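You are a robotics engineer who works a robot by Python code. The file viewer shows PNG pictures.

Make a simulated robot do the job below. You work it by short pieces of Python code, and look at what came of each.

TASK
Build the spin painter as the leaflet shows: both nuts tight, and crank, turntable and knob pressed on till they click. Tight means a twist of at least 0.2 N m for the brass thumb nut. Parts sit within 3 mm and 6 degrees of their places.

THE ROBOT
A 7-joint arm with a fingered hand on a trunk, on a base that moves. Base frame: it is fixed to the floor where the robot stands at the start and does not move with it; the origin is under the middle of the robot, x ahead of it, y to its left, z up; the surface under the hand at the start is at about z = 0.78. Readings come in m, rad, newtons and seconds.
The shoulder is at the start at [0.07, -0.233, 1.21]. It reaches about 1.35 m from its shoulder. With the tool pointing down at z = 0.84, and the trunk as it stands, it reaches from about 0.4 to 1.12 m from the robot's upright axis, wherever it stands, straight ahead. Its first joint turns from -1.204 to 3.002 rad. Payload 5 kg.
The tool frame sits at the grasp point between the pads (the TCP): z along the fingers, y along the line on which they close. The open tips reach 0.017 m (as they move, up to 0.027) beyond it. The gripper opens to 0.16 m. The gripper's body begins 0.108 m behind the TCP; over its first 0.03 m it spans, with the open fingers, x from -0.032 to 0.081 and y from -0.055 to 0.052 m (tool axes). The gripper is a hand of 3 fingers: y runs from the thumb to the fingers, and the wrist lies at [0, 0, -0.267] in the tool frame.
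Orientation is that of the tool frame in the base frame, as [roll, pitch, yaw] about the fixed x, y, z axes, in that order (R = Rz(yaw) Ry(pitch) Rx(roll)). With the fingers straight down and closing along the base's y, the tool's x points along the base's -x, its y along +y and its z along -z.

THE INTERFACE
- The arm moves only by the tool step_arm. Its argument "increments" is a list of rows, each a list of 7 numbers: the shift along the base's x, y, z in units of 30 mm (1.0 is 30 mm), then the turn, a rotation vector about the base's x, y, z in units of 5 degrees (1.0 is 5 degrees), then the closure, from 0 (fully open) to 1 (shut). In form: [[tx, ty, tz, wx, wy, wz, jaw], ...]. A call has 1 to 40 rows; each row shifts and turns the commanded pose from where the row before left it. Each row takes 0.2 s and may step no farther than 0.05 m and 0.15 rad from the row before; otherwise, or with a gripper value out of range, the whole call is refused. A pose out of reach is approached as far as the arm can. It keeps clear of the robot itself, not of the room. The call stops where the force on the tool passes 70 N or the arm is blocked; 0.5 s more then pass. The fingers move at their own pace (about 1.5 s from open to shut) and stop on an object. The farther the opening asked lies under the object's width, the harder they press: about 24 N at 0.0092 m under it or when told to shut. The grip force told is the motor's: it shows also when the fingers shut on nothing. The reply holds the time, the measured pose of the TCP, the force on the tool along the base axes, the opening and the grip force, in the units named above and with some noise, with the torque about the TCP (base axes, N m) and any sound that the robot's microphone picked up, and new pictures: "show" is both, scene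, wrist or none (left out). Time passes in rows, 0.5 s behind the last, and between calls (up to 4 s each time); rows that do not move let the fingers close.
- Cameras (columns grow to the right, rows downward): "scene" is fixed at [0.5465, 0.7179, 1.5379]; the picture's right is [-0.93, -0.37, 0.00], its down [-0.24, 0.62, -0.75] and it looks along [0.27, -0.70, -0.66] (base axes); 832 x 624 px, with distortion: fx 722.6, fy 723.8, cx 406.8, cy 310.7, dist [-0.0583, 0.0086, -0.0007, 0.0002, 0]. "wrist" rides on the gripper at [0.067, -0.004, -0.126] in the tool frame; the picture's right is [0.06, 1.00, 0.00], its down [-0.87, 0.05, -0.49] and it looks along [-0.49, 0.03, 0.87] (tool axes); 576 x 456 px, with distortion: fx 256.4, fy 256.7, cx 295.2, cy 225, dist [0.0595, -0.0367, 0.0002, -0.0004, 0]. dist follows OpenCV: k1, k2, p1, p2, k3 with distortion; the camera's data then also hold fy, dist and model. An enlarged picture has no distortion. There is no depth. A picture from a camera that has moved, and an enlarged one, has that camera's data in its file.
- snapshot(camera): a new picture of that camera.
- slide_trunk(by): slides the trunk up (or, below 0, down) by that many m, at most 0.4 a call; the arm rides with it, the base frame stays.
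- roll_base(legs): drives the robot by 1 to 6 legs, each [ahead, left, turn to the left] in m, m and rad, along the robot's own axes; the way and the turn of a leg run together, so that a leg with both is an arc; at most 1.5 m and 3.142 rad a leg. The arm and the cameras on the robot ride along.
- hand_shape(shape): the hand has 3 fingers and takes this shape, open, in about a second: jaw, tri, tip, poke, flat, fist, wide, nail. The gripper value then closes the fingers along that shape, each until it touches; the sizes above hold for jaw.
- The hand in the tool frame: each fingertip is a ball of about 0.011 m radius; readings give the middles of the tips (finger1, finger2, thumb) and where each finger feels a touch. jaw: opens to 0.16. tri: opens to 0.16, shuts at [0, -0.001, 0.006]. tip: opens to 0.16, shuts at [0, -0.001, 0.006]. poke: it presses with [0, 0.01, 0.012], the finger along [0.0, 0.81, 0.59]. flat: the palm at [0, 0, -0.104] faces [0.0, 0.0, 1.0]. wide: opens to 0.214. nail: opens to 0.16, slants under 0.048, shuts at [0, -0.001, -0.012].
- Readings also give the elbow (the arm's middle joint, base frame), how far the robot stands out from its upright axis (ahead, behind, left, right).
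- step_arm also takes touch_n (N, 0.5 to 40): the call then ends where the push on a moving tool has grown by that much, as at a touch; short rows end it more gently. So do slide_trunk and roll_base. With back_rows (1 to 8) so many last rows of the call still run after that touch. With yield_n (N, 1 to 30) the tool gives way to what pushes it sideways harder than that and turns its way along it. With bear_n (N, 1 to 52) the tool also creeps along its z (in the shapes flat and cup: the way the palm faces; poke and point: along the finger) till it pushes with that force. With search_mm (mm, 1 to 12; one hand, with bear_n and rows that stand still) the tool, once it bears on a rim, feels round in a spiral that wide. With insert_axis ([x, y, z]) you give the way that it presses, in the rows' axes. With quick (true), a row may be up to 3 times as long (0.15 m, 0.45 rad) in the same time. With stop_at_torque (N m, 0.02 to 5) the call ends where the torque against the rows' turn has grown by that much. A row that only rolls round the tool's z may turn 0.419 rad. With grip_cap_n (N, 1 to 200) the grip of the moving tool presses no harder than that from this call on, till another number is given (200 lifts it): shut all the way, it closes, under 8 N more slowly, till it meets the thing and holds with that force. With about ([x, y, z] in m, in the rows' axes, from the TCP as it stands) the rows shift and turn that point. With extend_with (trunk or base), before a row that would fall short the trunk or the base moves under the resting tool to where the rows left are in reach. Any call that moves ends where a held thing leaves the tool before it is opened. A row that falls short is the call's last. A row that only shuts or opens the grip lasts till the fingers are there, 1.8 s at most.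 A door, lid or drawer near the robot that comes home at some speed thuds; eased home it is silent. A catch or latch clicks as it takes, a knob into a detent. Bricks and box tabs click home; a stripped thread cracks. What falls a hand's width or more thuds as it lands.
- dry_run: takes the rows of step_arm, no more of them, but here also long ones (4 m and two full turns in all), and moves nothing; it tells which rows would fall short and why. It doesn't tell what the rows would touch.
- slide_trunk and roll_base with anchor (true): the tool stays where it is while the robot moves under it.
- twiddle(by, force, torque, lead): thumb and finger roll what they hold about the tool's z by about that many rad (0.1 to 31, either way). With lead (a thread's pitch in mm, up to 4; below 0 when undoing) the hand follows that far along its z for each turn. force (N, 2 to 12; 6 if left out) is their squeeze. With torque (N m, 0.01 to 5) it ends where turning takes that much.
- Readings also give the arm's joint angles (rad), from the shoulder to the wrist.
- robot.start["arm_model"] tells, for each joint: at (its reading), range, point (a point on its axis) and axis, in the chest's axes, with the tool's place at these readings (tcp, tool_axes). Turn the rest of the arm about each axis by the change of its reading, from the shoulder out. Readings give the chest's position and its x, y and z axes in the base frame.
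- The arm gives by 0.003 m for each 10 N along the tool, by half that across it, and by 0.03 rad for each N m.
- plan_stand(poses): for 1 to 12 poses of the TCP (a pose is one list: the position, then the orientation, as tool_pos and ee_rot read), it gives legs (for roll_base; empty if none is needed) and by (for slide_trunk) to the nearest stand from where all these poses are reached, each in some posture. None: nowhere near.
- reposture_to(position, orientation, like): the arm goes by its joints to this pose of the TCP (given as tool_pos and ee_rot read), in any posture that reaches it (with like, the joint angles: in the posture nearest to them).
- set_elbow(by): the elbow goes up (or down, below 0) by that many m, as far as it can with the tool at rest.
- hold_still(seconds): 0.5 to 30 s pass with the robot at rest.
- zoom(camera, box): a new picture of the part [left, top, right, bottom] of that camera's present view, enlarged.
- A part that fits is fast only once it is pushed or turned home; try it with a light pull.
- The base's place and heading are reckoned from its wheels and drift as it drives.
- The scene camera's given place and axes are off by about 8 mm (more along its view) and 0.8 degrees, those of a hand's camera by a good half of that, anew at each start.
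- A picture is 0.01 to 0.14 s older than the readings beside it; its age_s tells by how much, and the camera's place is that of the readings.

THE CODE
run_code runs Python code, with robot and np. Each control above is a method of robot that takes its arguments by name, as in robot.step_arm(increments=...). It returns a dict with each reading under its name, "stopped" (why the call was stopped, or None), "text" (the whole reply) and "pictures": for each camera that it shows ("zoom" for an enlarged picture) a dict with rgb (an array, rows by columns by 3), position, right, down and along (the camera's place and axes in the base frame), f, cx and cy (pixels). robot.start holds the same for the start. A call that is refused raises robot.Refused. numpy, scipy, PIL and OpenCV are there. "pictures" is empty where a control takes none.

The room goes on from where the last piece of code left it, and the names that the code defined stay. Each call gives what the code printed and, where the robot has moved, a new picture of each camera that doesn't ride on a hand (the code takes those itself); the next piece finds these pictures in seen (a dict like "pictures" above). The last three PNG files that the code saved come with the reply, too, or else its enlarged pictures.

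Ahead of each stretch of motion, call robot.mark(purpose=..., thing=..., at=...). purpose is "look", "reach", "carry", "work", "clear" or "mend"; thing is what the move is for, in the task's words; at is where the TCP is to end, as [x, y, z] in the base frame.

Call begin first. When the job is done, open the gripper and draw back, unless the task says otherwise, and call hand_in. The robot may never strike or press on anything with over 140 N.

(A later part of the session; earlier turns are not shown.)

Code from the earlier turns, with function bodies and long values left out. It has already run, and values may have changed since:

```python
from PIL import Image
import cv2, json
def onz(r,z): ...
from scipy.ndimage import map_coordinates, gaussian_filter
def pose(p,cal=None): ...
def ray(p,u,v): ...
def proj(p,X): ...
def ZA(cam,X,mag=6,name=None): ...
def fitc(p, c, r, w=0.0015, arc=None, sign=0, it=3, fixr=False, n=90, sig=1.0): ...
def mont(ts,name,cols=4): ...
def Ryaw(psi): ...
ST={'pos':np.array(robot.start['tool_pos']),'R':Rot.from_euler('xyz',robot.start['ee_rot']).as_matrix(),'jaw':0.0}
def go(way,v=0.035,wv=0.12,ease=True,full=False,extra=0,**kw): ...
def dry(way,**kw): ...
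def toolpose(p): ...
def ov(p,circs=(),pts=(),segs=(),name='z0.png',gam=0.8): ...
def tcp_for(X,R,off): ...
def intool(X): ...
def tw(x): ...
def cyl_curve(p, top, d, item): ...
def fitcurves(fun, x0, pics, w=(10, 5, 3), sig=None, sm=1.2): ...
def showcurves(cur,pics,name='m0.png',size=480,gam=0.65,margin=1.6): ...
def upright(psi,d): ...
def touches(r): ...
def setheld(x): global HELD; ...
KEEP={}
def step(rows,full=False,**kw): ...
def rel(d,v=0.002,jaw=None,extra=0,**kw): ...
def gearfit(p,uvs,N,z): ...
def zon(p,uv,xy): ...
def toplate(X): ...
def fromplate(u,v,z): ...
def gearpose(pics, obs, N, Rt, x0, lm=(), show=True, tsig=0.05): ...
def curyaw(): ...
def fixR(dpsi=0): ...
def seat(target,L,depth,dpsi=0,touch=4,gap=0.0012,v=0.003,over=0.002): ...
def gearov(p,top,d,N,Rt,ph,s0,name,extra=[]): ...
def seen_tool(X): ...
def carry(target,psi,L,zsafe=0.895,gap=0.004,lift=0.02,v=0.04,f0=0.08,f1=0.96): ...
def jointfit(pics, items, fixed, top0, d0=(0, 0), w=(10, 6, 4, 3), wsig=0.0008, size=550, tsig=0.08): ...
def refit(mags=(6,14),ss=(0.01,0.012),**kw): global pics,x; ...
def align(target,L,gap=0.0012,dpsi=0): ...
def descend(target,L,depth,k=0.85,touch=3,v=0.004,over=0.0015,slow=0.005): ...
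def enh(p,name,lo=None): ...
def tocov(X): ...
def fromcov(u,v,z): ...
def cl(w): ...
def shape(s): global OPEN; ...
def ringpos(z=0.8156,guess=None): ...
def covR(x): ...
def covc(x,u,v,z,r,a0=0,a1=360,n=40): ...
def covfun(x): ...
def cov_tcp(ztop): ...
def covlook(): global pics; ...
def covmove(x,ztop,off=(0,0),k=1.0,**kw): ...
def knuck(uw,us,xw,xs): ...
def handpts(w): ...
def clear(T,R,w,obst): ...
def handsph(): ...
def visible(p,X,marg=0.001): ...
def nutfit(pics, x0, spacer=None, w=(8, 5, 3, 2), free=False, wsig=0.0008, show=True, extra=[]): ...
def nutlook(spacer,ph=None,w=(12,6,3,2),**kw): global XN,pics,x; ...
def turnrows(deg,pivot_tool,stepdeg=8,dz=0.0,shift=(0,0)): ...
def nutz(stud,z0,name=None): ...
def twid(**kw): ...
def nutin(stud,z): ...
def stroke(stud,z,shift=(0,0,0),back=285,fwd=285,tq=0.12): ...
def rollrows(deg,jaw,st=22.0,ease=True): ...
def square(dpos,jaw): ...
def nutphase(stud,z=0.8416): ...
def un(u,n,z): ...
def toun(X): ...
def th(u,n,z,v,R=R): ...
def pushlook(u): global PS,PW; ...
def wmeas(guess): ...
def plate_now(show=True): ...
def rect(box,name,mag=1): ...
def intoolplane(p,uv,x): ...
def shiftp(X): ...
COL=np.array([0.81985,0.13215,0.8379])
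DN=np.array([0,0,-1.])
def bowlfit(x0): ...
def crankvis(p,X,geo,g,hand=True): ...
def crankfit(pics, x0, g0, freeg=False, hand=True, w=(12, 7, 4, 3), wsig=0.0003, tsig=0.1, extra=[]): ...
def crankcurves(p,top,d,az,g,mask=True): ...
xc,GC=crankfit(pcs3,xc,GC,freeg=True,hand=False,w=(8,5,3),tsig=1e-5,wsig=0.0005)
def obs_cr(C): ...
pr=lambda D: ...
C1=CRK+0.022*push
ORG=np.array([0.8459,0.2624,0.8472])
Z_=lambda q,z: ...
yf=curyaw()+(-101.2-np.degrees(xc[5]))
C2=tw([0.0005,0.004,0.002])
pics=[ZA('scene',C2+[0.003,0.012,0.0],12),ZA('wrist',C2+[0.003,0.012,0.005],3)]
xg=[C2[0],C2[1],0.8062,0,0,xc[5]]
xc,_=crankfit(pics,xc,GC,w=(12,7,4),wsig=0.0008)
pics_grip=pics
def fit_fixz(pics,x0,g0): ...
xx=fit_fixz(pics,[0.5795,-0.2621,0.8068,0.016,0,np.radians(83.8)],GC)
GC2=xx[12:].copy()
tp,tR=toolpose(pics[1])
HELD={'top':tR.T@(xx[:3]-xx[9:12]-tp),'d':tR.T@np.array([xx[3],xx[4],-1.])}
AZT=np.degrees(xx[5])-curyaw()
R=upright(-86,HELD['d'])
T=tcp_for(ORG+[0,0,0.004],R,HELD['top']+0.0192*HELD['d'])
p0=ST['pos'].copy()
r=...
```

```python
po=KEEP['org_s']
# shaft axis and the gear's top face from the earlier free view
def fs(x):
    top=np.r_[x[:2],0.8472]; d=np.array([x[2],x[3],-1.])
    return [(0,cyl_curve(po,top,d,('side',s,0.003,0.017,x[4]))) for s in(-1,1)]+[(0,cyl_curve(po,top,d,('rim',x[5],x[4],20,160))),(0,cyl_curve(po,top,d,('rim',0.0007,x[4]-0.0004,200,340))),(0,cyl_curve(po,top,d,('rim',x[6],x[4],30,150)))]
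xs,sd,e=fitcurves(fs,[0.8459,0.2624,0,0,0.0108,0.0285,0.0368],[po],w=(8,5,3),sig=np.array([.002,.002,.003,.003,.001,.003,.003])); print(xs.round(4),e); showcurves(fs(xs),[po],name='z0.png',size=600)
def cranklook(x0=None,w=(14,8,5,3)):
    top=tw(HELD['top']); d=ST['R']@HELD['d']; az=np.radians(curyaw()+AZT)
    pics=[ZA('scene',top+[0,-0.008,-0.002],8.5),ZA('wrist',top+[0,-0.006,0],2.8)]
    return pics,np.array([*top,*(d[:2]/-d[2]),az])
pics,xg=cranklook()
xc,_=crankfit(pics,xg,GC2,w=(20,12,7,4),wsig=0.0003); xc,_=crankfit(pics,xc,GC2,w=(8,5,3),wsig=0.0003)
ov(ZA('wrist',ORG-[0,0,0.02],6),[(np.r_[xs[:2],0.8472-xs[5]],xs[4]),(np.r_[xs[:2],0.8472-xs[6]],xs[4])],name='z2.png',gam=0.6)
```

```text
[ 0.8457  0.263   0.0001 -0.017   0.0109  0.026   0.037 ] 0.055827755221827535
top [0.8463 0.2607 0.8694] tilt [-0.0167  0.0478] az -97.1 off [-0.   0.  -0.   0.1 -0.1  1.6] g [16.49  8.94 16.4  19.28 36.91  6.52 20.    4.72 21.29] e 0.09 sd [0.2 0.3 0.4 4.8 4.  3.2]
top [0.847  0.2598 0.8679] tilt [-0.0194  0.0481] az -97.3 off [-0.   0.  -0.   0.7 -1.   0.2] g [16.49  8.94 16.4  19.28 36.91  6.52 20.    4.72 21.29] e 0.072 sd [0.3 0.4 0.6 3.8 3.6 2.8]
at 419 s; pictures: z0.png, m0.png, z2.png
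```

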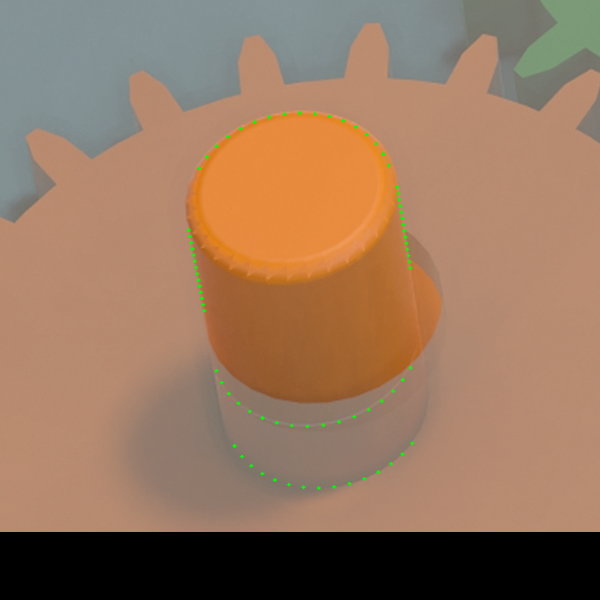

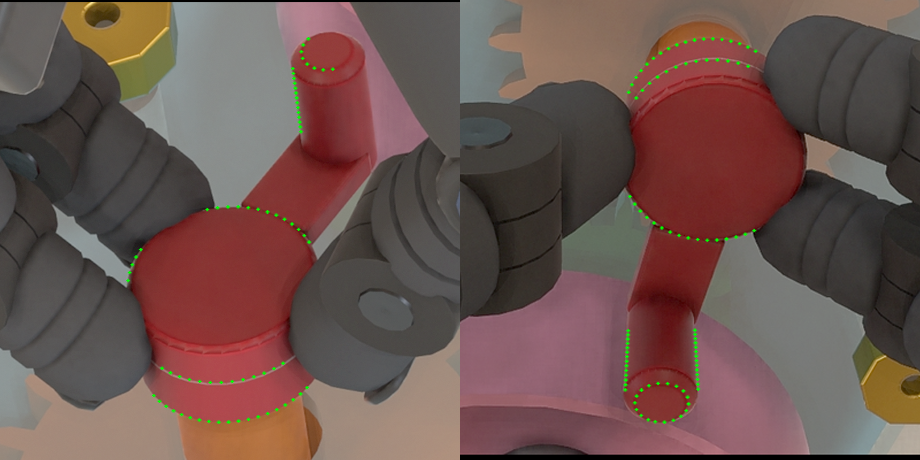

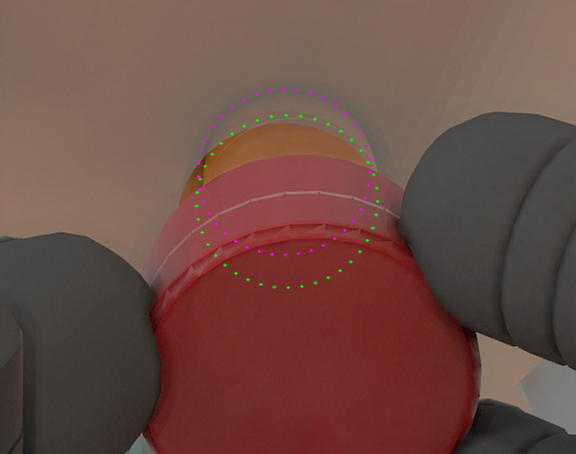

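```python
def multifit(groups,g0,w=(10,6,4,3),gsig=0.001,show=-1):
    # groups: list of (pics,x0,sig6,hand,extra)
    P=[];idx=[];x=[];sig=[];sel=[];n=0
    for gi,(pp,x0,s6,hand,extra) in enumerate(groups):
        i0=len(x); x+=list(x0[:6]); sig+=list(s6)
        for p in pp:
            j0=len(x); x+=[0,0,0]; sig+=[0.0004 if p['cam']=='wrist' else 1e-6]*3; P.append(p); idx.append((i0,j0,gi))
            cs,geo=crankcurves(p,np.array(x0[:3]),np.r_[x0[3:5],-1.],x0[5],g0)
            for j,X in enumerate(cs):
                ii=np.where(crankvis(p,X,geo,g0,False)&(visible(p,X) if hand=='now' else (hand(p,X) if callable(hand) else True)))[0]
                for seg in np.split(ii,np.where(np.diff(ii)>1)[0]+1):
                    if len(seg)>=4: sel.append((len(P)-1,j,seg))
    x=np.r_[x,g0]; sig=np.r_[sig,[gsig]*9]
    def f(x):
        C=[crankcurves(p,x[i0:i0+3]-x[j0:j0+3],np.r_[x[i0+3:i0+5],-1.],x[i0+5],x[-9:])[0] for p,(i0,j0,gi) in zip(P,idx)]
        out=[(i,C[i][j][s]) for i,j,s in sel]
        for i,(p,(i0,j0,gi)) in enumerate(zip(P,idx)):
            if p['cam']=='wrist':
                for X,it in groups[gi][4]: out.append((i,cyl_curve(p,np.array(X)-x[j0:j0+3],DN,it)))
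        return out
    x,sd,e=fitcurves(f,x,P,w=w,sig=sig); res=[]
    for i,(i0,j0,gi) in enumerate(idx): print(gi,P[i]['cam'],x[i0:i0+3].round(4),x[i0+3:i0+5].round(4),np.degrees(x[i0+5]).round(1),(x[j0:j0+3]*1e3).round(1),(sd[i0:i0+5]*1e3).round(1))
    print((x[-9:]*1e3).round(2),e)
    cur=f(x); k0=len(P)-2; showcurves([(i-k0,X) for i,X in cur if i>=k0],P[k0:],size=600,margin=1.2)
    return [x[i0:i0+6] for i0 in sorted({i[0] for i in idx})],x[-9:]
SHX=[(np.r_[xs[0],xs[1]-0.017*xs[5],0.8472-xs[5]],('rim',0,xs[4],-140,-40)),(np.r_[xs[0],xs[1]-0.017*xs[6],0.8472-xs[6]],('rim',0,xs[4],-150,-30))]
pics=[ZA('scene',tw(HELD['top'])+[0,-0.008,0.004],8),ZA('wrist',tw(HELD['top'])+[0,-0.006,0],2.6)]
G1=([KEEP['crank_s'],KEEP['crank_w2'],KEEP['crank_w3']],[0.5497,-0.2638,0.8067,0,0,np.radians(67.6)],[.01,.01,3e-4,1e-5,1e-5,.3],None,[])
xn=np.array([0.8460,0.2622,0.8700,0,0.01,np.radians(-98)]); g=GC.copy()
for it,w_ in enumerate(((18,12,7,4),(8,5,3))):
    (x1,xn),g=multifit([G1,(pics,xn,[.01,.01,.01,.1,.1,.3],'now',SHX)],g,w=w_)
```

```text
0 scene [ 0.5495 -0.264   0.8066] [0. 0.] 67.4 [ 0. -0.  0.] [0.  0.4 0.3 0.  0. ]
0 wrist [ 0.5495 -0.264   0.8066] [0. 0.] 67.4 [-0.2  0.6 -0.3] [0.  0.4 0.3 0.  0. ]
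0 wrist [ 0.5495 -0.264   0.8066] [0. 0.] 67.4 [-1.1 -0.7 -0.9] [0.  0.4 0.3 0.  0. ]
1 scene [0.8451 0.2626 0.8716] [-0.0144  0.0399] -98.1 [ 0.  0. -0.] [0.1 0.1 0.2 4.5 4.5]
1 wrist [0.8451 0.2626 0.8716] [-0.0144  0.0399] -98.1 [-1.   1.   2.8] [0.1 0.1 0.2 4.5 4.5]
[16.53  8.95 16.24 18.98 35.78  6.4  20.    4.49 22.53] 0.08466811592541292
0 scene [ 0.5496 -0.2638  0.8067] [0. 0.] 67.5 [0. 0. 0.] [0.  0.3 0.3 0.  0. ]
0 wrist [ 0.5496 -0.2638  0.8067] [0. 0.] 67.5 [-0.1  0.8 -0.1] [0.  0.3 0.3 0.  0. ]
0 wrist [ 0.5496 -0.2638  0.8067] [0. 0.] 67.5 [-1.  -0.6 -0.7] [0.  0.3 0.3 0.  0. ]
1 scene [0.8445 0.2634 0.8729] [-0.0151  0.0454] -97.9 [ 0.  0. -0.] [0.1 0.1 0.1 3.8 3.9]
1 wrist [0.8445 0.2634 0.8729] [-0.0151  0.0454] -97.9 [-1.6  1.8  4.1] [0.1 0.1 0.1 3.8 3.9]
[16.57  8.99 16.24 18.92 35.81  6.43 20.    4.42 22.59] 0.0755358165436942
at 419 s; pictures: m0.png
```

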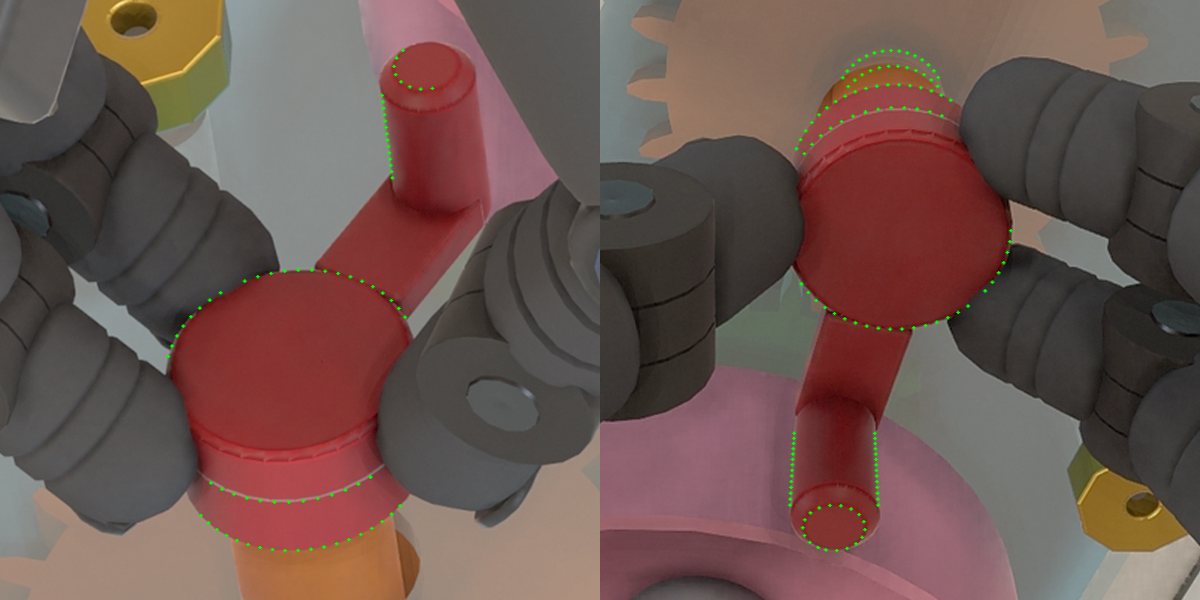

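```python
pa=pics_grip[1]; pb_=pics[1]
def torect(p,size=520,z=0.004):
    tp,tR=toolpose(p); xs_=np.linspace(0.028,-0.068,size*3//2); ys_=np.linspace(-0.032,0.032,size); Y,X=np.meshgrid(ys_,xs_)
    W=tp+np.stack([X,Y,np.full_like(X,z)],-1).reshape(-1,3)@tR.T; uv=proj(p,W).reshape(*X.shape,2).astype(np.float32)
    return cv2.remap(p['rgb'],uv[...,0],uv[...,1],cv2.INTER_CUBIC)
A_,B_=torect(pa),torect(pb_)
def edges(im):
    g_=gaussian_filter(np.sqrt(im.astype(float)),(1.2,1.2,0)); G=np.sqrt((np.gradient(g_,axis=0)**2+np.gradient(g_,axis=1)**2).sum(2)); return np.clip(G/np.percentile(G,98)*255,0,255)
C_=np.stack([edges(A_),edges(B_),edges(B_)],-1).astype(np.uint8)
Image.fromarray(np.hstack([(255*(A_/255.)**0.6).astype(np.uint8),(255*(B_/255.)**0.6).astype(np.uint8),C_])).save('z0.png')
```

```text
at 419 s; pictures: z0.png
```

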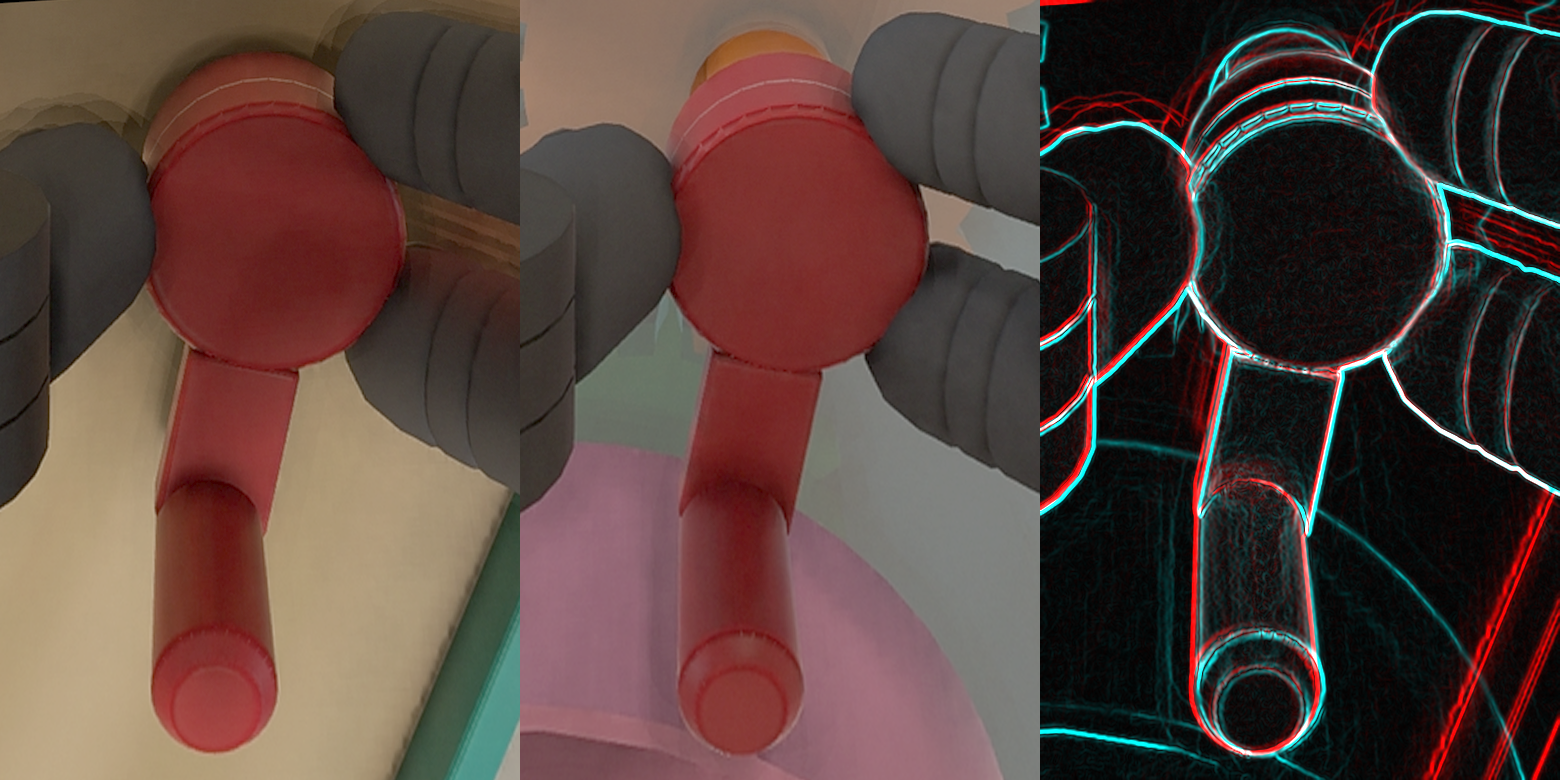

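```python
GC3=g.copy(); ORG=np.array([0.8458,0.2627,0.8472])
setheld([0.8460,0.2614,0.8692,-0.012,0.036]); AZT=-97.9-curyaw()
r=align(ORG,0.0192,gap=0.0012,dpsi=-3)
top=tw(HELD['top']); d=ST['R']@HELD['d']
pics=[ZA('scene',top+[0,-0.008,0.004],8),ZA('wrist',top+[0,-0.006,0],2.6)]
def cranksolo(pics,xg,extra=SHX,wsig=0.0002):
    x,_=crankfit(pics,xg,GC3,w=(14,8,5,3),wsig=wsig,extra=[(1,X,it) for X,it in extra]); return x
xg=np.array([*top,*(d[:2]/-d[2]),np.radians(curyaw()+AZT)]); print(xg.round(4))
xc=cranksolo(pics,xg)
# scene only, height held to the arm's reading
for z in (top[2]-0.001,top[2],top[2]+0.001):
    b=xc[:3]+0.0192*np.array([xc[3],xc[4],-1]); o=pose(pics[0])[0]; bb=o+(b-o)*(z-0.0192-o[2])/(b[2]-o[2]); print(z.round(4),'bottom',bb.round(4),(bb-ORG).round(4))
```

```text
held [-0.0009  0.0013  0.0021] [ 0.014 -0.015  1.   ]
t 420.4 pos [0.8441 0.2638 0.8706] yaw/tilt [-89.01  -1.12  -0.92] F [0.5, -0.6, -0.1] T [0.0, 0.03, -0.01] w 0.0241 g 24.6 stop None
   | touch: [[0.01, 0.0137, 0.0061], [-0.0099, 0.0149, 0.0063], [0.0003, -0.0145, 0.0035]]
   | joints allow a turn about the tool's z of: [0.175, -6.283]
   err mm [0.2 0.1 0.9] mrad [ 0.9 -2.4 -2.4] est [0.8443 0.2637 0.8699]
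[ 0.8457  0.2628  0.8678  0.0011 -0.0009 -1.7614]
top [0.8451 0.2635 0.8693] tilt [0.0063 0.0104] az -100.5 off [ 0.   0.  -0.  -0.5  0.3 -0. ] g [16.57  8.99 16.24 18.92 35.81  6.43 20.    4.42 22.59] e 0.061 sd [0.1 0.1 0.2 3.7 3.2 2.6]
0.8668 bottom [0.8463 0.2621 0.8476] [ 0.0005 -0.0006  0.0004]
0.8678 bottom [0.8459 0.2627 0.8486] [0.0001 0.     0.0014]
0.8688 bottom [0.8454 0.2634 0.8496] [-0.0004  0.0007  0.0024]
at 420 s; pictures: scene, m0.png
```

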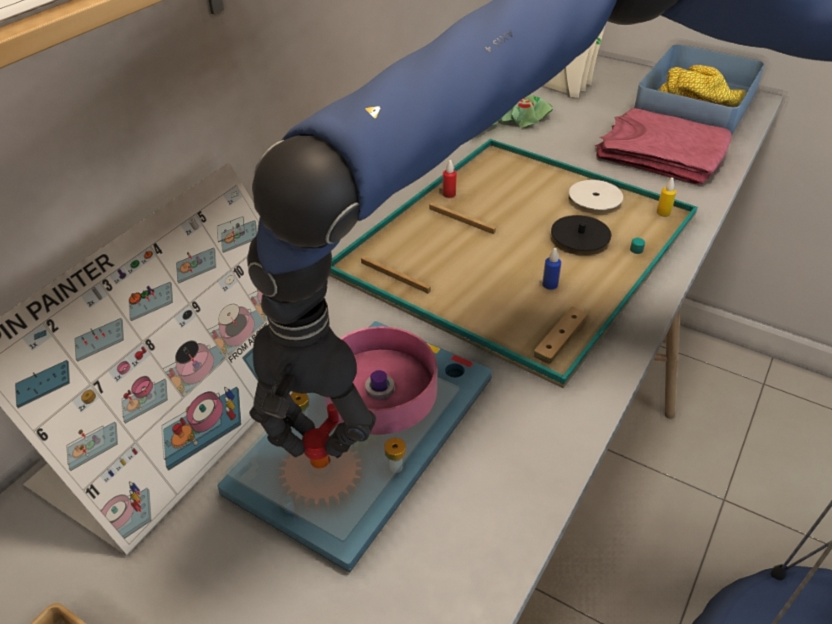

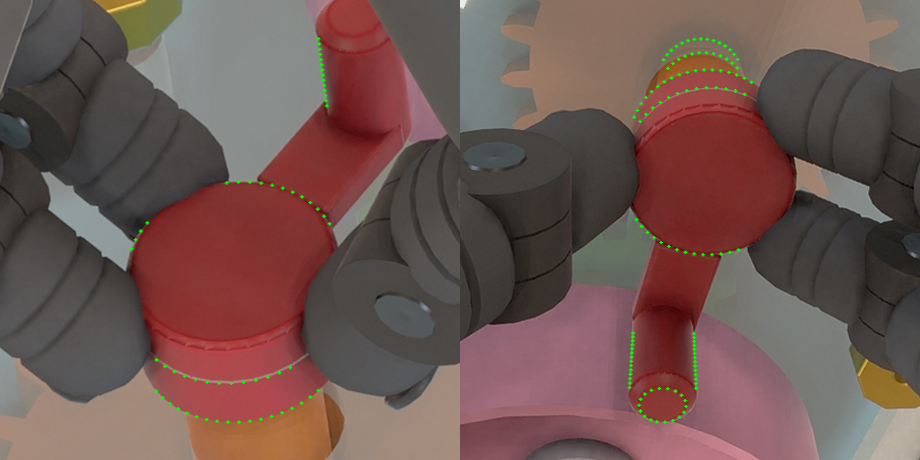

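```python
setheld([0.8455,0.2631,0.8685,0.002,0.003])
r=descend(ORG,0.0192,0.0105,k=0.8,touch=5,v=0.002,slow=0.003,over=0.001)
top=tw(HELD['top']); d=ST['R']@HELD['d']
pics=[ZA('scene',top+[0,-0.008,0.004],8),ZA('wrist',top+[0,-0.006,0],2.6)]
xg=np.array([*top,*(d[:2]/-d[2]),np.radians(curyaw()+AZT)]); print(xg.round(4)); xc=cranksolo(pics,xg,extra=[])
print('z on axis',zon(pics[0],proj(pics[0],xc[:3]),ORG))
```

```text
held [-0.0006  0.0011  0.0014] [ 0.018 -0.014  1.   ]
t 422.4 pos [0.8444 0.2634 0.8576] yaw/tilt [-88.97  -1.23  -1.  ] F [-0.6, 0.5, 2.2] T [0.06, -0.01, -0.01] w 0.0245 g 24.1 stop None
   | touch: [[0.0098, 0.0143, 0.0055], [-0.0097, 0.0152, 0.0066], [0.0012, -0.0151, 0.004]]
   | joints allow a turn about the tool's z of: [0.175, -6.283]
   err mm [ 0.3 -0.3  2.1] mrad [-0.4 -4.3 -1.6] est [0.8445 0.2633 0.8568]
tip [-0.    -0.    -0.011]
[ 0.8457  0.2627  0.8554  0.0035  0.0021 -1.7615]
top [0.846  0.2629 0.8573] tilt [-0.0072  0.0044] az -101.6 off [ 0.   0.  -0.  -0.1 -0.1  0.9] g [16.57  8.99 16.24 18.92 35.81  6.43 20.    4.42 22.59] e 0.064 sd [0.2 0.2 0.4 4.7 3.3 3.1]
z on axis (np.float64(0.8573), np.float64(0.0003))
at 422 s; pictures: scene, m0.png
```

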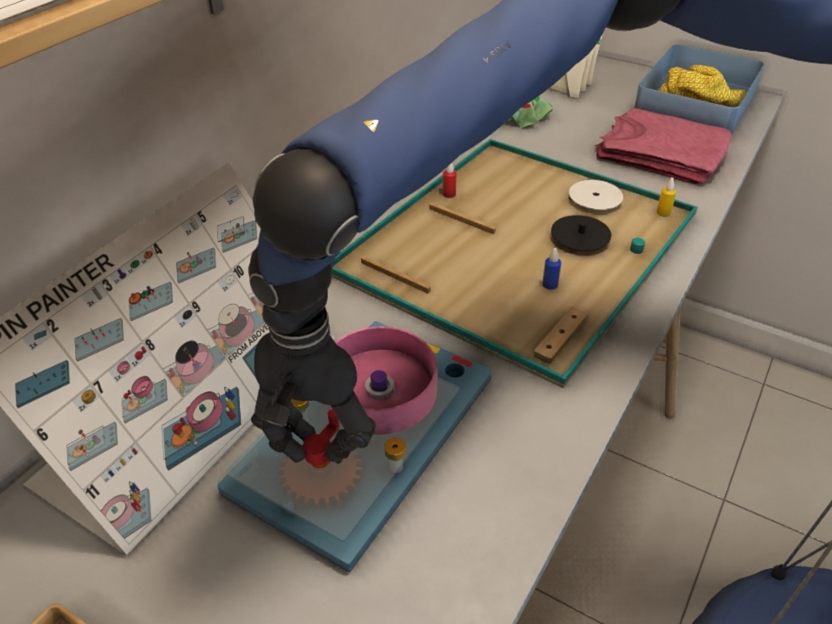

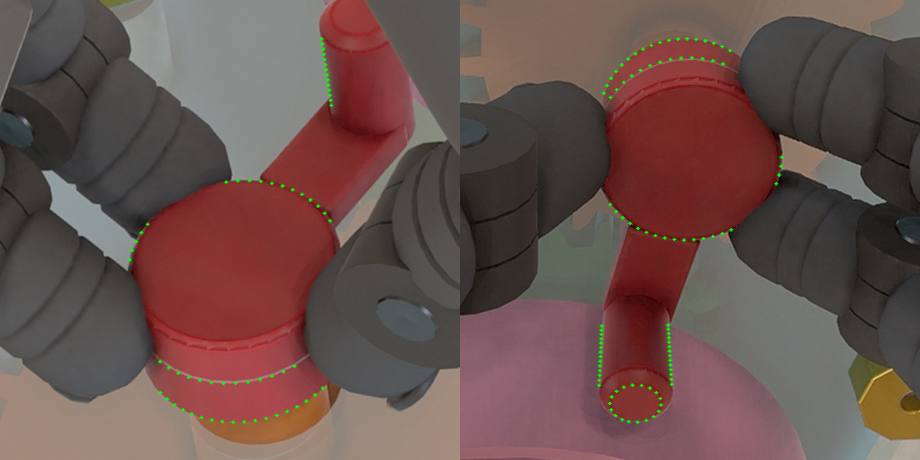

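```python
robot.mark(purpose='work',thing='red crank: press it on till it clicks',at=[float(v) for v in ST['pos']-[0,0,0.002]])
r=step([[0,0,-0.001/0.03,0,0,0,1.0]]*11,touch_n=20,full=True)
def crankz():
    top=np.r_[ORG[:2],tw(HELD['top'])[2]]
    pics=[ZA('scene',top+[0,-0.008,0.004],8),ZA('wrist',top+[0,-0.006,0],2.6)]
    x=cranksolo(pics,np.array([*top,0,0,np.radians(-101.4)]),extra=[],wsig=0.0008); z=zon(pics[0],proj(pics[0],x[:3]),ORG); print('z on axis',z,'in tool',intool(x[:3]).round(4)); return z[0]
crankz()
```

```text
t: 425.3
tool_pos: [0.8444, 0.2638, 0.8568]
ee_rot: [3.121, 0.019, 1.589]
ft_force: [-0.8, -0.9, 5.4]
ft_torque: [-0.03, 0.01, 0.0]
gripper_width: 0.0244
grasp_force: 24.2
shape: tip
fingertips: [[0.0153, 0.0192, 0.0059], [-0.015, 0.0213, 0.006], [0.0, -0.0228, 0.0046]]
touch: [[0.0101, 0.0139, 0.0061], [-0.0095, 0.0153, 0.0049], [0.0008, -0.0147, 0.0041]]
joint angles: [1.78, -0.208, -1.977, 1.052, -1.286, 0.37, 2.826]
elbow: [0.6071, -0.0857, 1.3165]
joints allow a turn about the tool's z of: [0.175, -6.283]
trunk travel left (down, up): [-0.607, 0.333]
robot x, y, heading: [0.0023, 0.0015, -0.001]
stands out: [0.916, 0.28, 0.356, 0.316]
chest position: [0.0062, 0.0, 1.2163]
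chest axes: [[1.0, 0.0, -0.0048], [0.0, 1.0, 0.0006], [0.0048, -0.0006, 1.0]]
heard: snap
stopped in row 11: the force on the tool changed by as much as was asked; the commanded pose now lies on the row's line, as far along as the tool got
top [0.8459 0.2633 0.8571] tilt [-0.0004 -0.0019] az -101.3 off [ 0.  -0.   0.  -0.4  1.2 -0.7] g [16.57  8.99 16.24 18.92 35.81  6.43 20.    4.42 22.59] e 0.062 sd [0.4 0.6 0.9 4.5 3.2 2.9]
z on axis (np.float64(0.8565), np.float64(0.0004)) in tool [0.0004 0.0012 0.001 ]
at 425 s; pictures: scene, m0.png
```

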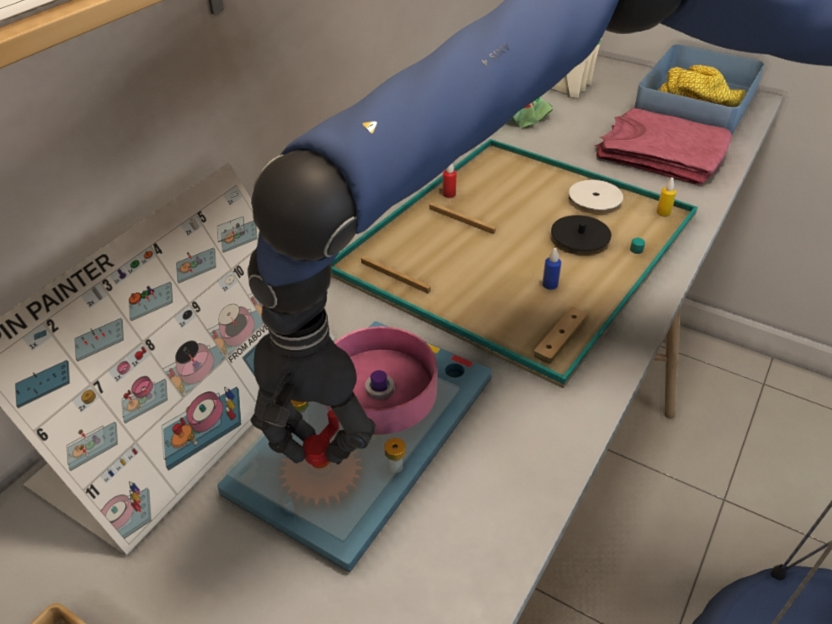

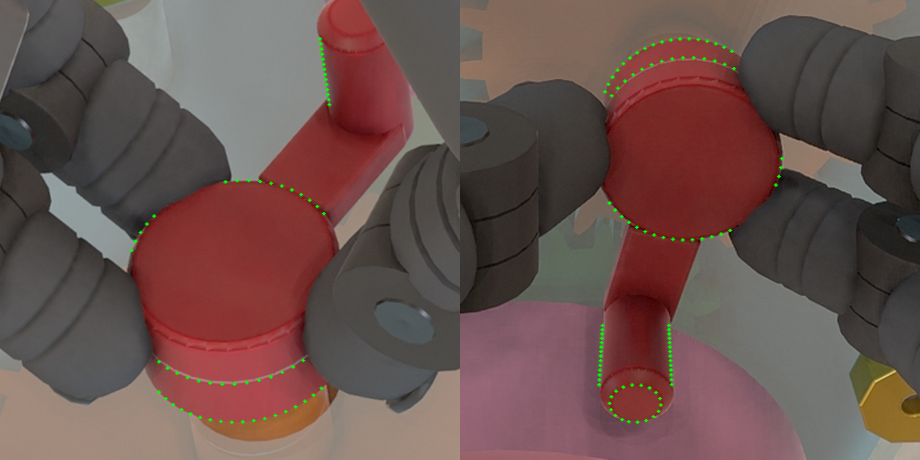

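```python
robot.mark(purpose='work',thing='red crank: light pull to check it',at=[float(v) for v in ST['pos']+[0,0,0.002]])
pa=ZA('scene',ORG-[0,0,0.02],8)
r=step([[0,0,0.001/0.03,0,0,0,1.0]]*4,touch_n=9)
pb_=ZA('scene',ORG-[0,0,0.02],8); print(crankz())
C_=np.stack([edges(pa['rgb']),edges(pb_['rgb']),edges(pb_['rgb'])],-1).astype(np.uint8); Image.fromarray(C_).save('z0.png')
```

```text
t 426.3 pos [0.8435 0.2637 0.8592] yaw/tilt [-88.98  -1.15  -1.16] F [0.1, -0.5, -1.0] T [0.02, -0.01, -0.06] w 0.0243 g 24.0 stop None
   | touch: [[0.0103, 0.0138, 0.006], [-0.0098, 0.0158, 0.006], [0.0003, -0.0152, 0.0039]]
   | joints allow a turn about the tool's z of: [0.175, -6.283]
   err mm [-0.9  0.5 -2.9] mrad [-0.1  0.1 -0.7] est [0.8444 0.2631 0.8612]
top [0.8456 0.263  0.8584] tilt [0.0052 0.0058] az -101.3 off [-0.   0.  -0.   0.6 -0.3  0.1] g [16.57  8.99 16.24 18.92 35.81  6.43 20.    4.42 22.59] e 0.06 sd [0.2 0.4 0.6 4.1 3.2 2.7]
z on axis (np.float64(0.8579), np.float64(0.0)) in tool [-0.0001  0.0011  0.0029]
0.8579
at 426 s; pictures: scene, m0.png, z0.png
```

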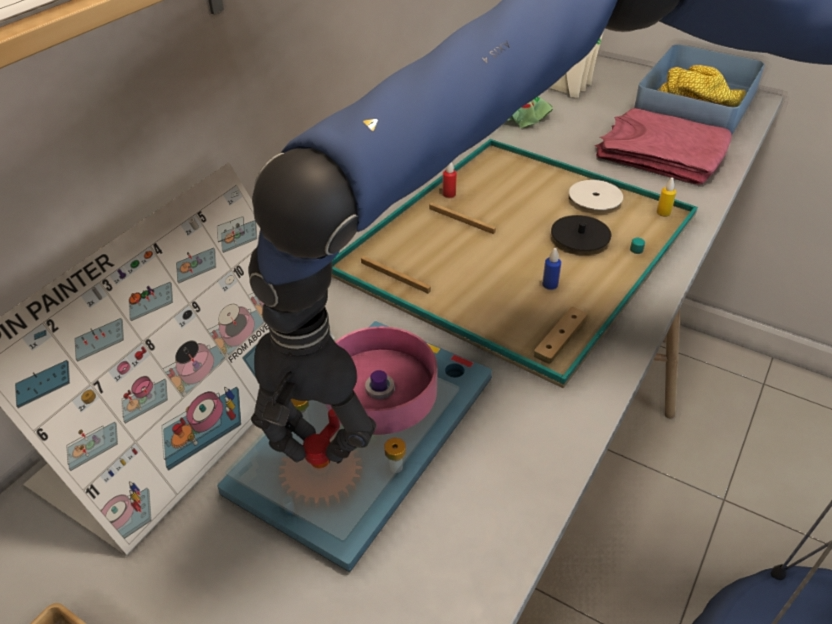

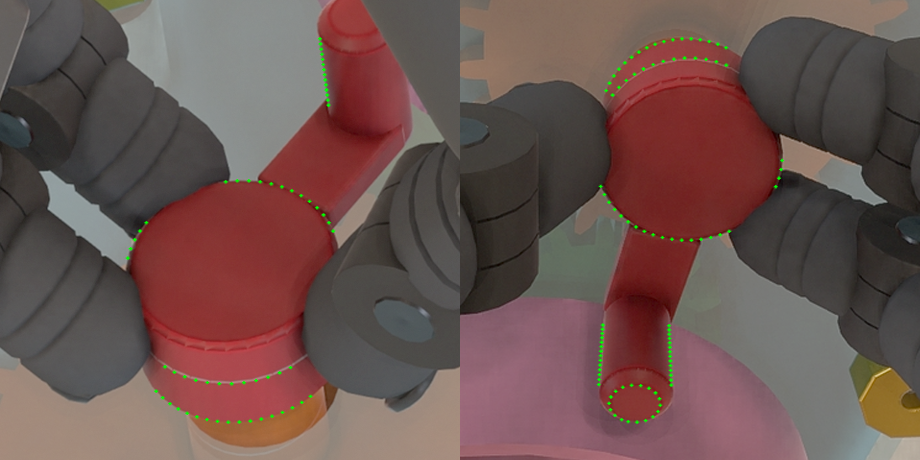

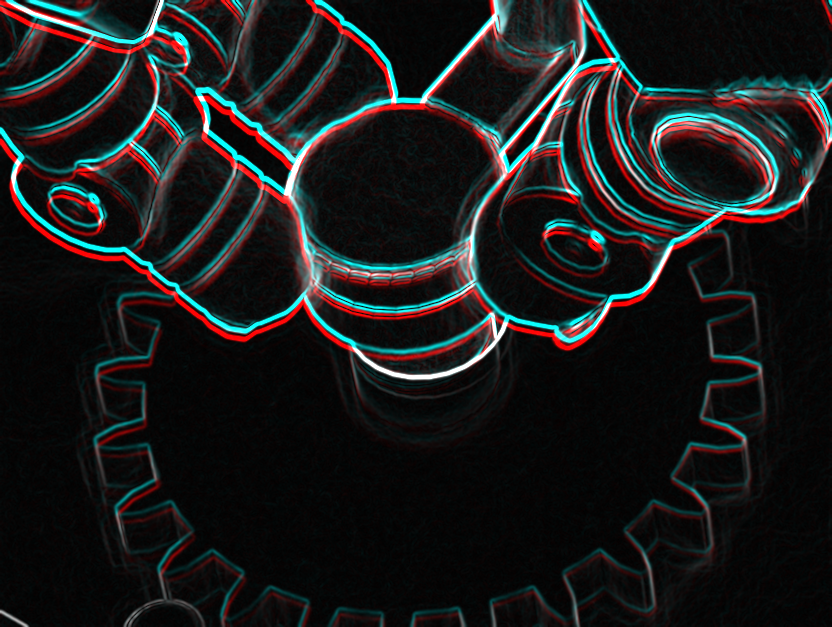

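```python
TT=np.array([0.641,-0.3516,0.801])
pts=ZA('scene',TT,10); KEEP['tt_s']=pts; ptp=ZA('scene',TT+[0,0,0.008],24); KEEP['ttpin_s']=ptp
ov(pts,[(TT,0.052)],name='z0.png',gam=0.5); ov(ptp,[(TT+[0,0,0.018],0.006),(TT,0.006)],name='z1.png',gam=0.45)
mont([ov(KEEP['tt_w'],[(TT,0.052)],name=None,gam=0.5),ov(KEEP['ttpin_w'],[(TT+[0,0,0.018],0.006),(TT,0.006)],name=None,gam=0.45)],'z2.png',2)
```

```text
at 426 s; pictures: z0.png, z1.png, z2.png
```

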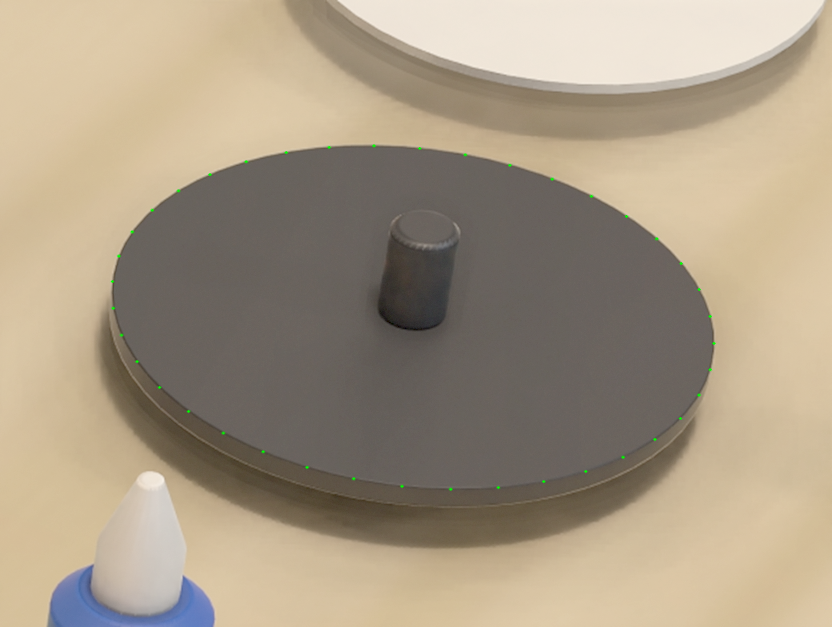

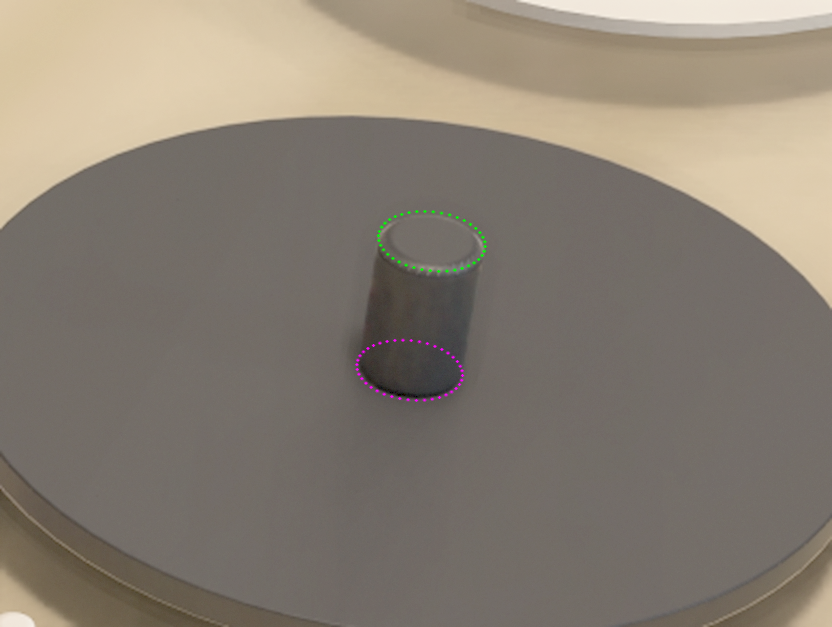

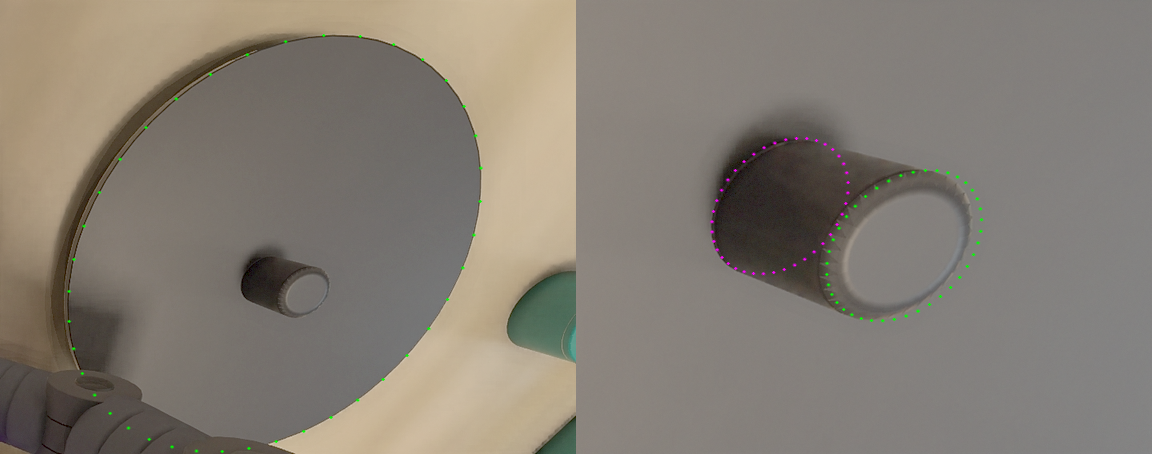

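```python
p0=ST['pos'].copy()
r=step([[0,0,-0.001/0.03,0,0,0,1.0],[0,0,-0.0007/0.03,0,0,0,1.0]])
p0=ST['pos'].copy()
robot.mark(purpose='clear',thing='red crank',at=[float(v) for v in p0+[0,0,0.045]])
step([[0,0,0,0,0,0,cl(0.042)]])
Rt=Ryaw(100); GT=tcp_for(np.r_[TT[:2],0.8212],Rt,[-0.0079,0.0005,0])
robot.mark(purpose='reach',thing='black turntable',at=[float(v) for v in GT])
r=go([(p0+[0,0,0.02],None,None,0.012),(p0+[-0.003,-0.004,0.047],Ryaw(-88),None,0.022),(np.r_[(p0+0.12*(GT-p0))[:2],0.92],Ryaw(-66)),(np.r_[(p0+0.55*(GT-p0))[:2],0.915],Ryaw(18),cl(0.019)),(np.r_[(p0+0.97*(GT-p0))[:2],0.888],Ryaw(95),cl(0.019)),(GT+[0,0,0.04],Rt,None,0.02),(GT+[0,0,0.021],Rt,None,0.011)],v=0.045,wv=0.14,extra=1)
print(r['fingertips'])
pw=ZA('wrist',TT,1.8); c,r_,e,_=fitc(pw,TT,0.052,0.002,arc=[(200,340)]); print(c,r_,e,seen_tool(c).round(4))
pw2=ZA('wrist',TT+[0,0,0.012],6); c2,r2,e2,_=fitc(pw2,TT+[0,0,0.018],0.0047,0.0012); print(c2,r2,e2,seen_tool(c2).round(4))
ov(pw,[(c,r_)],name='z0.png',gam=0.5); ov(pw2,[(c2,r2)],name='z1.png',gam=0.45)
```

```text
t 426.9 pos [0.8452 0.2636 0.8585] yaw/tilt [-88.87  -1.15  -1.05] F [0.2, -0.3, -0.5] T [0.03, 0.04, -0.02] w 0.0243 g 24.0 stop None
   | touch: [[0.0096, 0.0129, 0.0058], [-0.0101, 0.0154, 0.0052], [-0.0001, -0.0143, 0.0041]]
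   | joints allow a turn about the tool's z of: [0.175, -6.283]
   err mm [ 0.4  0.4 -2. ] mrad [2.  0.2 1.3] est [0.8446 0.2632 0.8591]
t 428.1 pos [0.845  0.2641 0.8582] yaw/tilt [-88.86  -1.16  -1.05] F [-0.7, 0.6, 0.0] T [-0.01, 0.02, 0.0] w 0.0435 g 0.1 stop None
   | mean force: [-0.01, 0.09, 0.38]
   | joints allow a turn about the tool's z of: [0.175, -6.283]
   err mm [ 0.1  0.9 -2.3] mrad [1.9 0.  1.4] est [0.8446 0.2634 0.8588]
t 434.7 pos [ 0.6425 -0.3609  0.8408] yaw/tilt [100.08  -0.1   -0.03] F [0.8, 0.3, -0.9] T [-0.02, -0.01, -0.03] w 0.0199 g 0.0 stop None
   | joints allow a turn about the tool's z of: [3.665, -2.269]
   err mm [-0.2 -1.1 -3.2] mrad [-1.5 -1.9  2. ] est [ 0.6428 -0.3603  0.8412]
[[0.0153, 0.0209, 0.0058], [-0.0155, 0.0203, 0.0055], [0.0003, -0.022, 0.0045]]
[ 0.6406234 -0.3515438  0.801    ] 0.05221314216618619 7.69102854851697e-05 [-0.0096  0.0002  0.0398]
[ 0.64044042 -0.35111717  0.819     ] 0.004891882358149656 0.00014570607554823803 [-0.01    0.0003  0.0218]
at 435 s; pictures: scene, z0.png, z1.png
```

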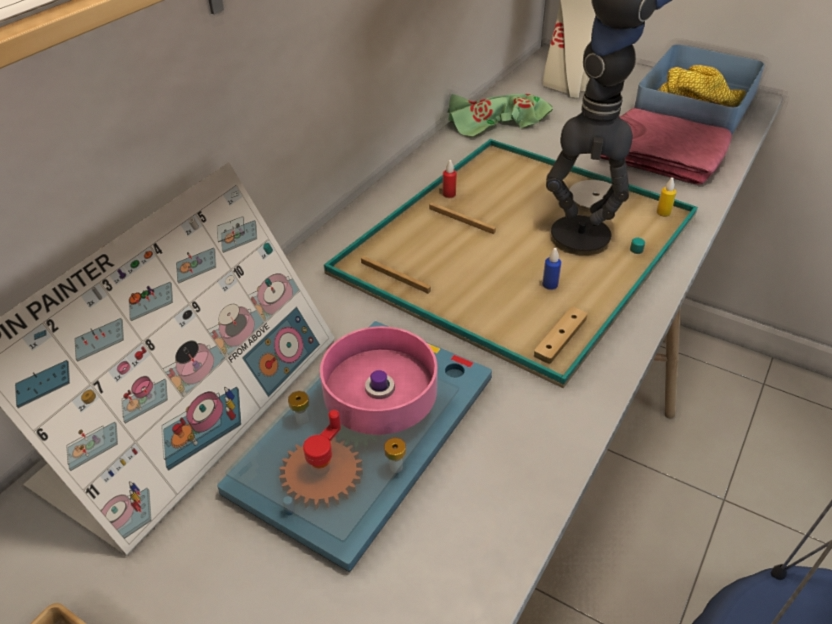

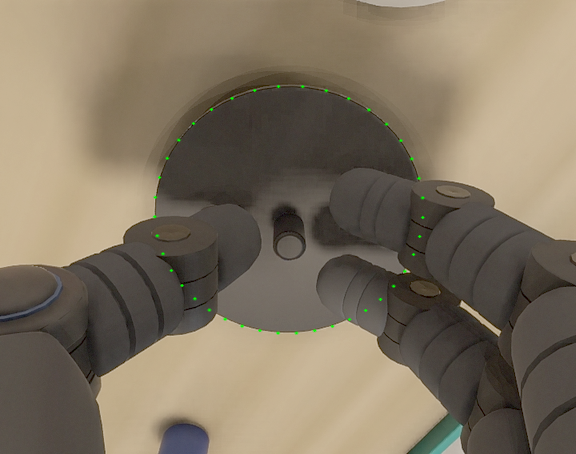

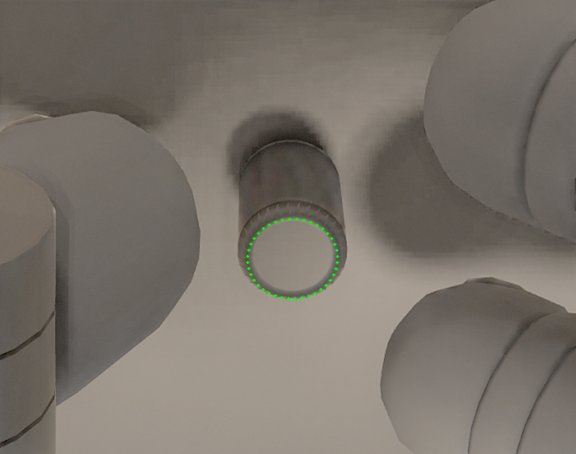

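```python
pbw=ZA('scene',COL+[0,0,0.02],5.5); KEEP['bowl_on_s']=pbw
cr,rr,er,_=fitc(pbw,np.r_[COL[:2],0.8717],0.0718,0.0015); co_,ro_,eo_,_=fitc(pbw,np.r_[COL[:2],0.8717],0.075,0.0012,arc=[(-150,-10)]); cb_,rb_,eb_,_=fitc(pbw,np.r_[COL[:2],0.827],0.075,0.002,arc=[(50,180)])
print('rim in',cr.round(4),rr,er,'out',co_.round(4),ro_,eo_,'base',cb_.round(4),rb_,eb_)
pp=ZA('scene',np.r_[COL[:2],0.846],16); KEEP['pur_s']=pp
def fp(x):
    top=np.r_[x[:2],x[5]]; d=np.array([x[2],x[3],-1.])
    return [(0,cyl_curve(pp,top,d,('side',s,0.003,0.014,x[4]))) for s in(-1,1)]+[(0,cyl_curve(pp,top,d,('rim',0.0007,x[4]-0.0004,200,340))),(0,cyl_curve(pp,top,d,('rim',0.0,x[6],20,160))),(0,cyl_curve(pp,np.r_[x[7:9],0.8379],DN,('rim',0,0.0135,10,170))),(0,cyl_curve(pp,np.r_[x[7:9],0.8379],DN,('rim',0,0.01895,-20,200)))]
xp,sd,e=fitcurves(fp,[0.8203,0.1326,0,0,0.0108,0.8537,0.0096,*COL[:2]],[pp],w=(8,5,3),sig=np.array([.002,.002,.01,.01,.001,1e-5,.001,.002,.002])); print(xp.round(4),e); showcurves(fp(xp),[pp],name='z0.png',size=600,margin=1.2)
d=ST['R']@np.array([-0.0014,0.0,0]); p0=ST['pos']+[d[0],d[1],0]
r=go([(p0-[0,0,0.004],Rt,None,0.004),(np.r_[p0[:2],0.8245],None,None,0.005),(np.r_[p0[:2],0.8185],None,None,0.002)],ease=False,touch_n=2); print(touches(r))
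pw2=ZA('wrist',TT+[0,0,0.012],5); c2,r2,e2,_=fitc(pw2,TT+[0,0,0.018],0.0047,0.0012); print(c2,r2,e2,seen_tool(c2).round(4)); ov(pw2,[(c2,r2)],name='z1.png',gam=0.45)
ZA('scene',TT+[0,0,0.01],10,'z2.png')
```

```text
rim in [0.8201 0.1317 0.8717] 0.07179323970771398 9.451993036096312e-05 out [0.82   0.1318 0.8717] 0.07507081019008252 7.424972747609171e-05 base [0.8199 0.1321 0.827 ] 0.07484920077230535 5.831332661571792e-05
[0.8206 0.1317 0.0068 0.0083 0.011  0.8537 0.0095 0.8199 0.1321] 0.03760572960422749
t 436.7 pos [ 0.6421 -0.359   0.8213] yaw/tilt [100.02  -0.07   0.01] F [0.2, 0.1, 0.1] T [0.0, 0.0, -0.02] w 0.0196 g 0.1 stop stopped in row 7: the force on the tool changed by as much as was asked; the commanded pose now lies on the row's line, as far along as the tool got
   | joints allow a turn about the tool's z of: [3.665, -2.269]
   | stopped in row 7: the force on the tool changed by as much as was asked; the commanded pose now lies on the row's line, as far along as the tool got
[None, None, None]
[ 0.64019504 -0.3504741   0.819     ] 0.004878675578665883 0.00013477256470618417 [-0.0087  0.0004  0.0023]
at 437 s; pictures: scene, z0.png, z1.png, z2.png
```

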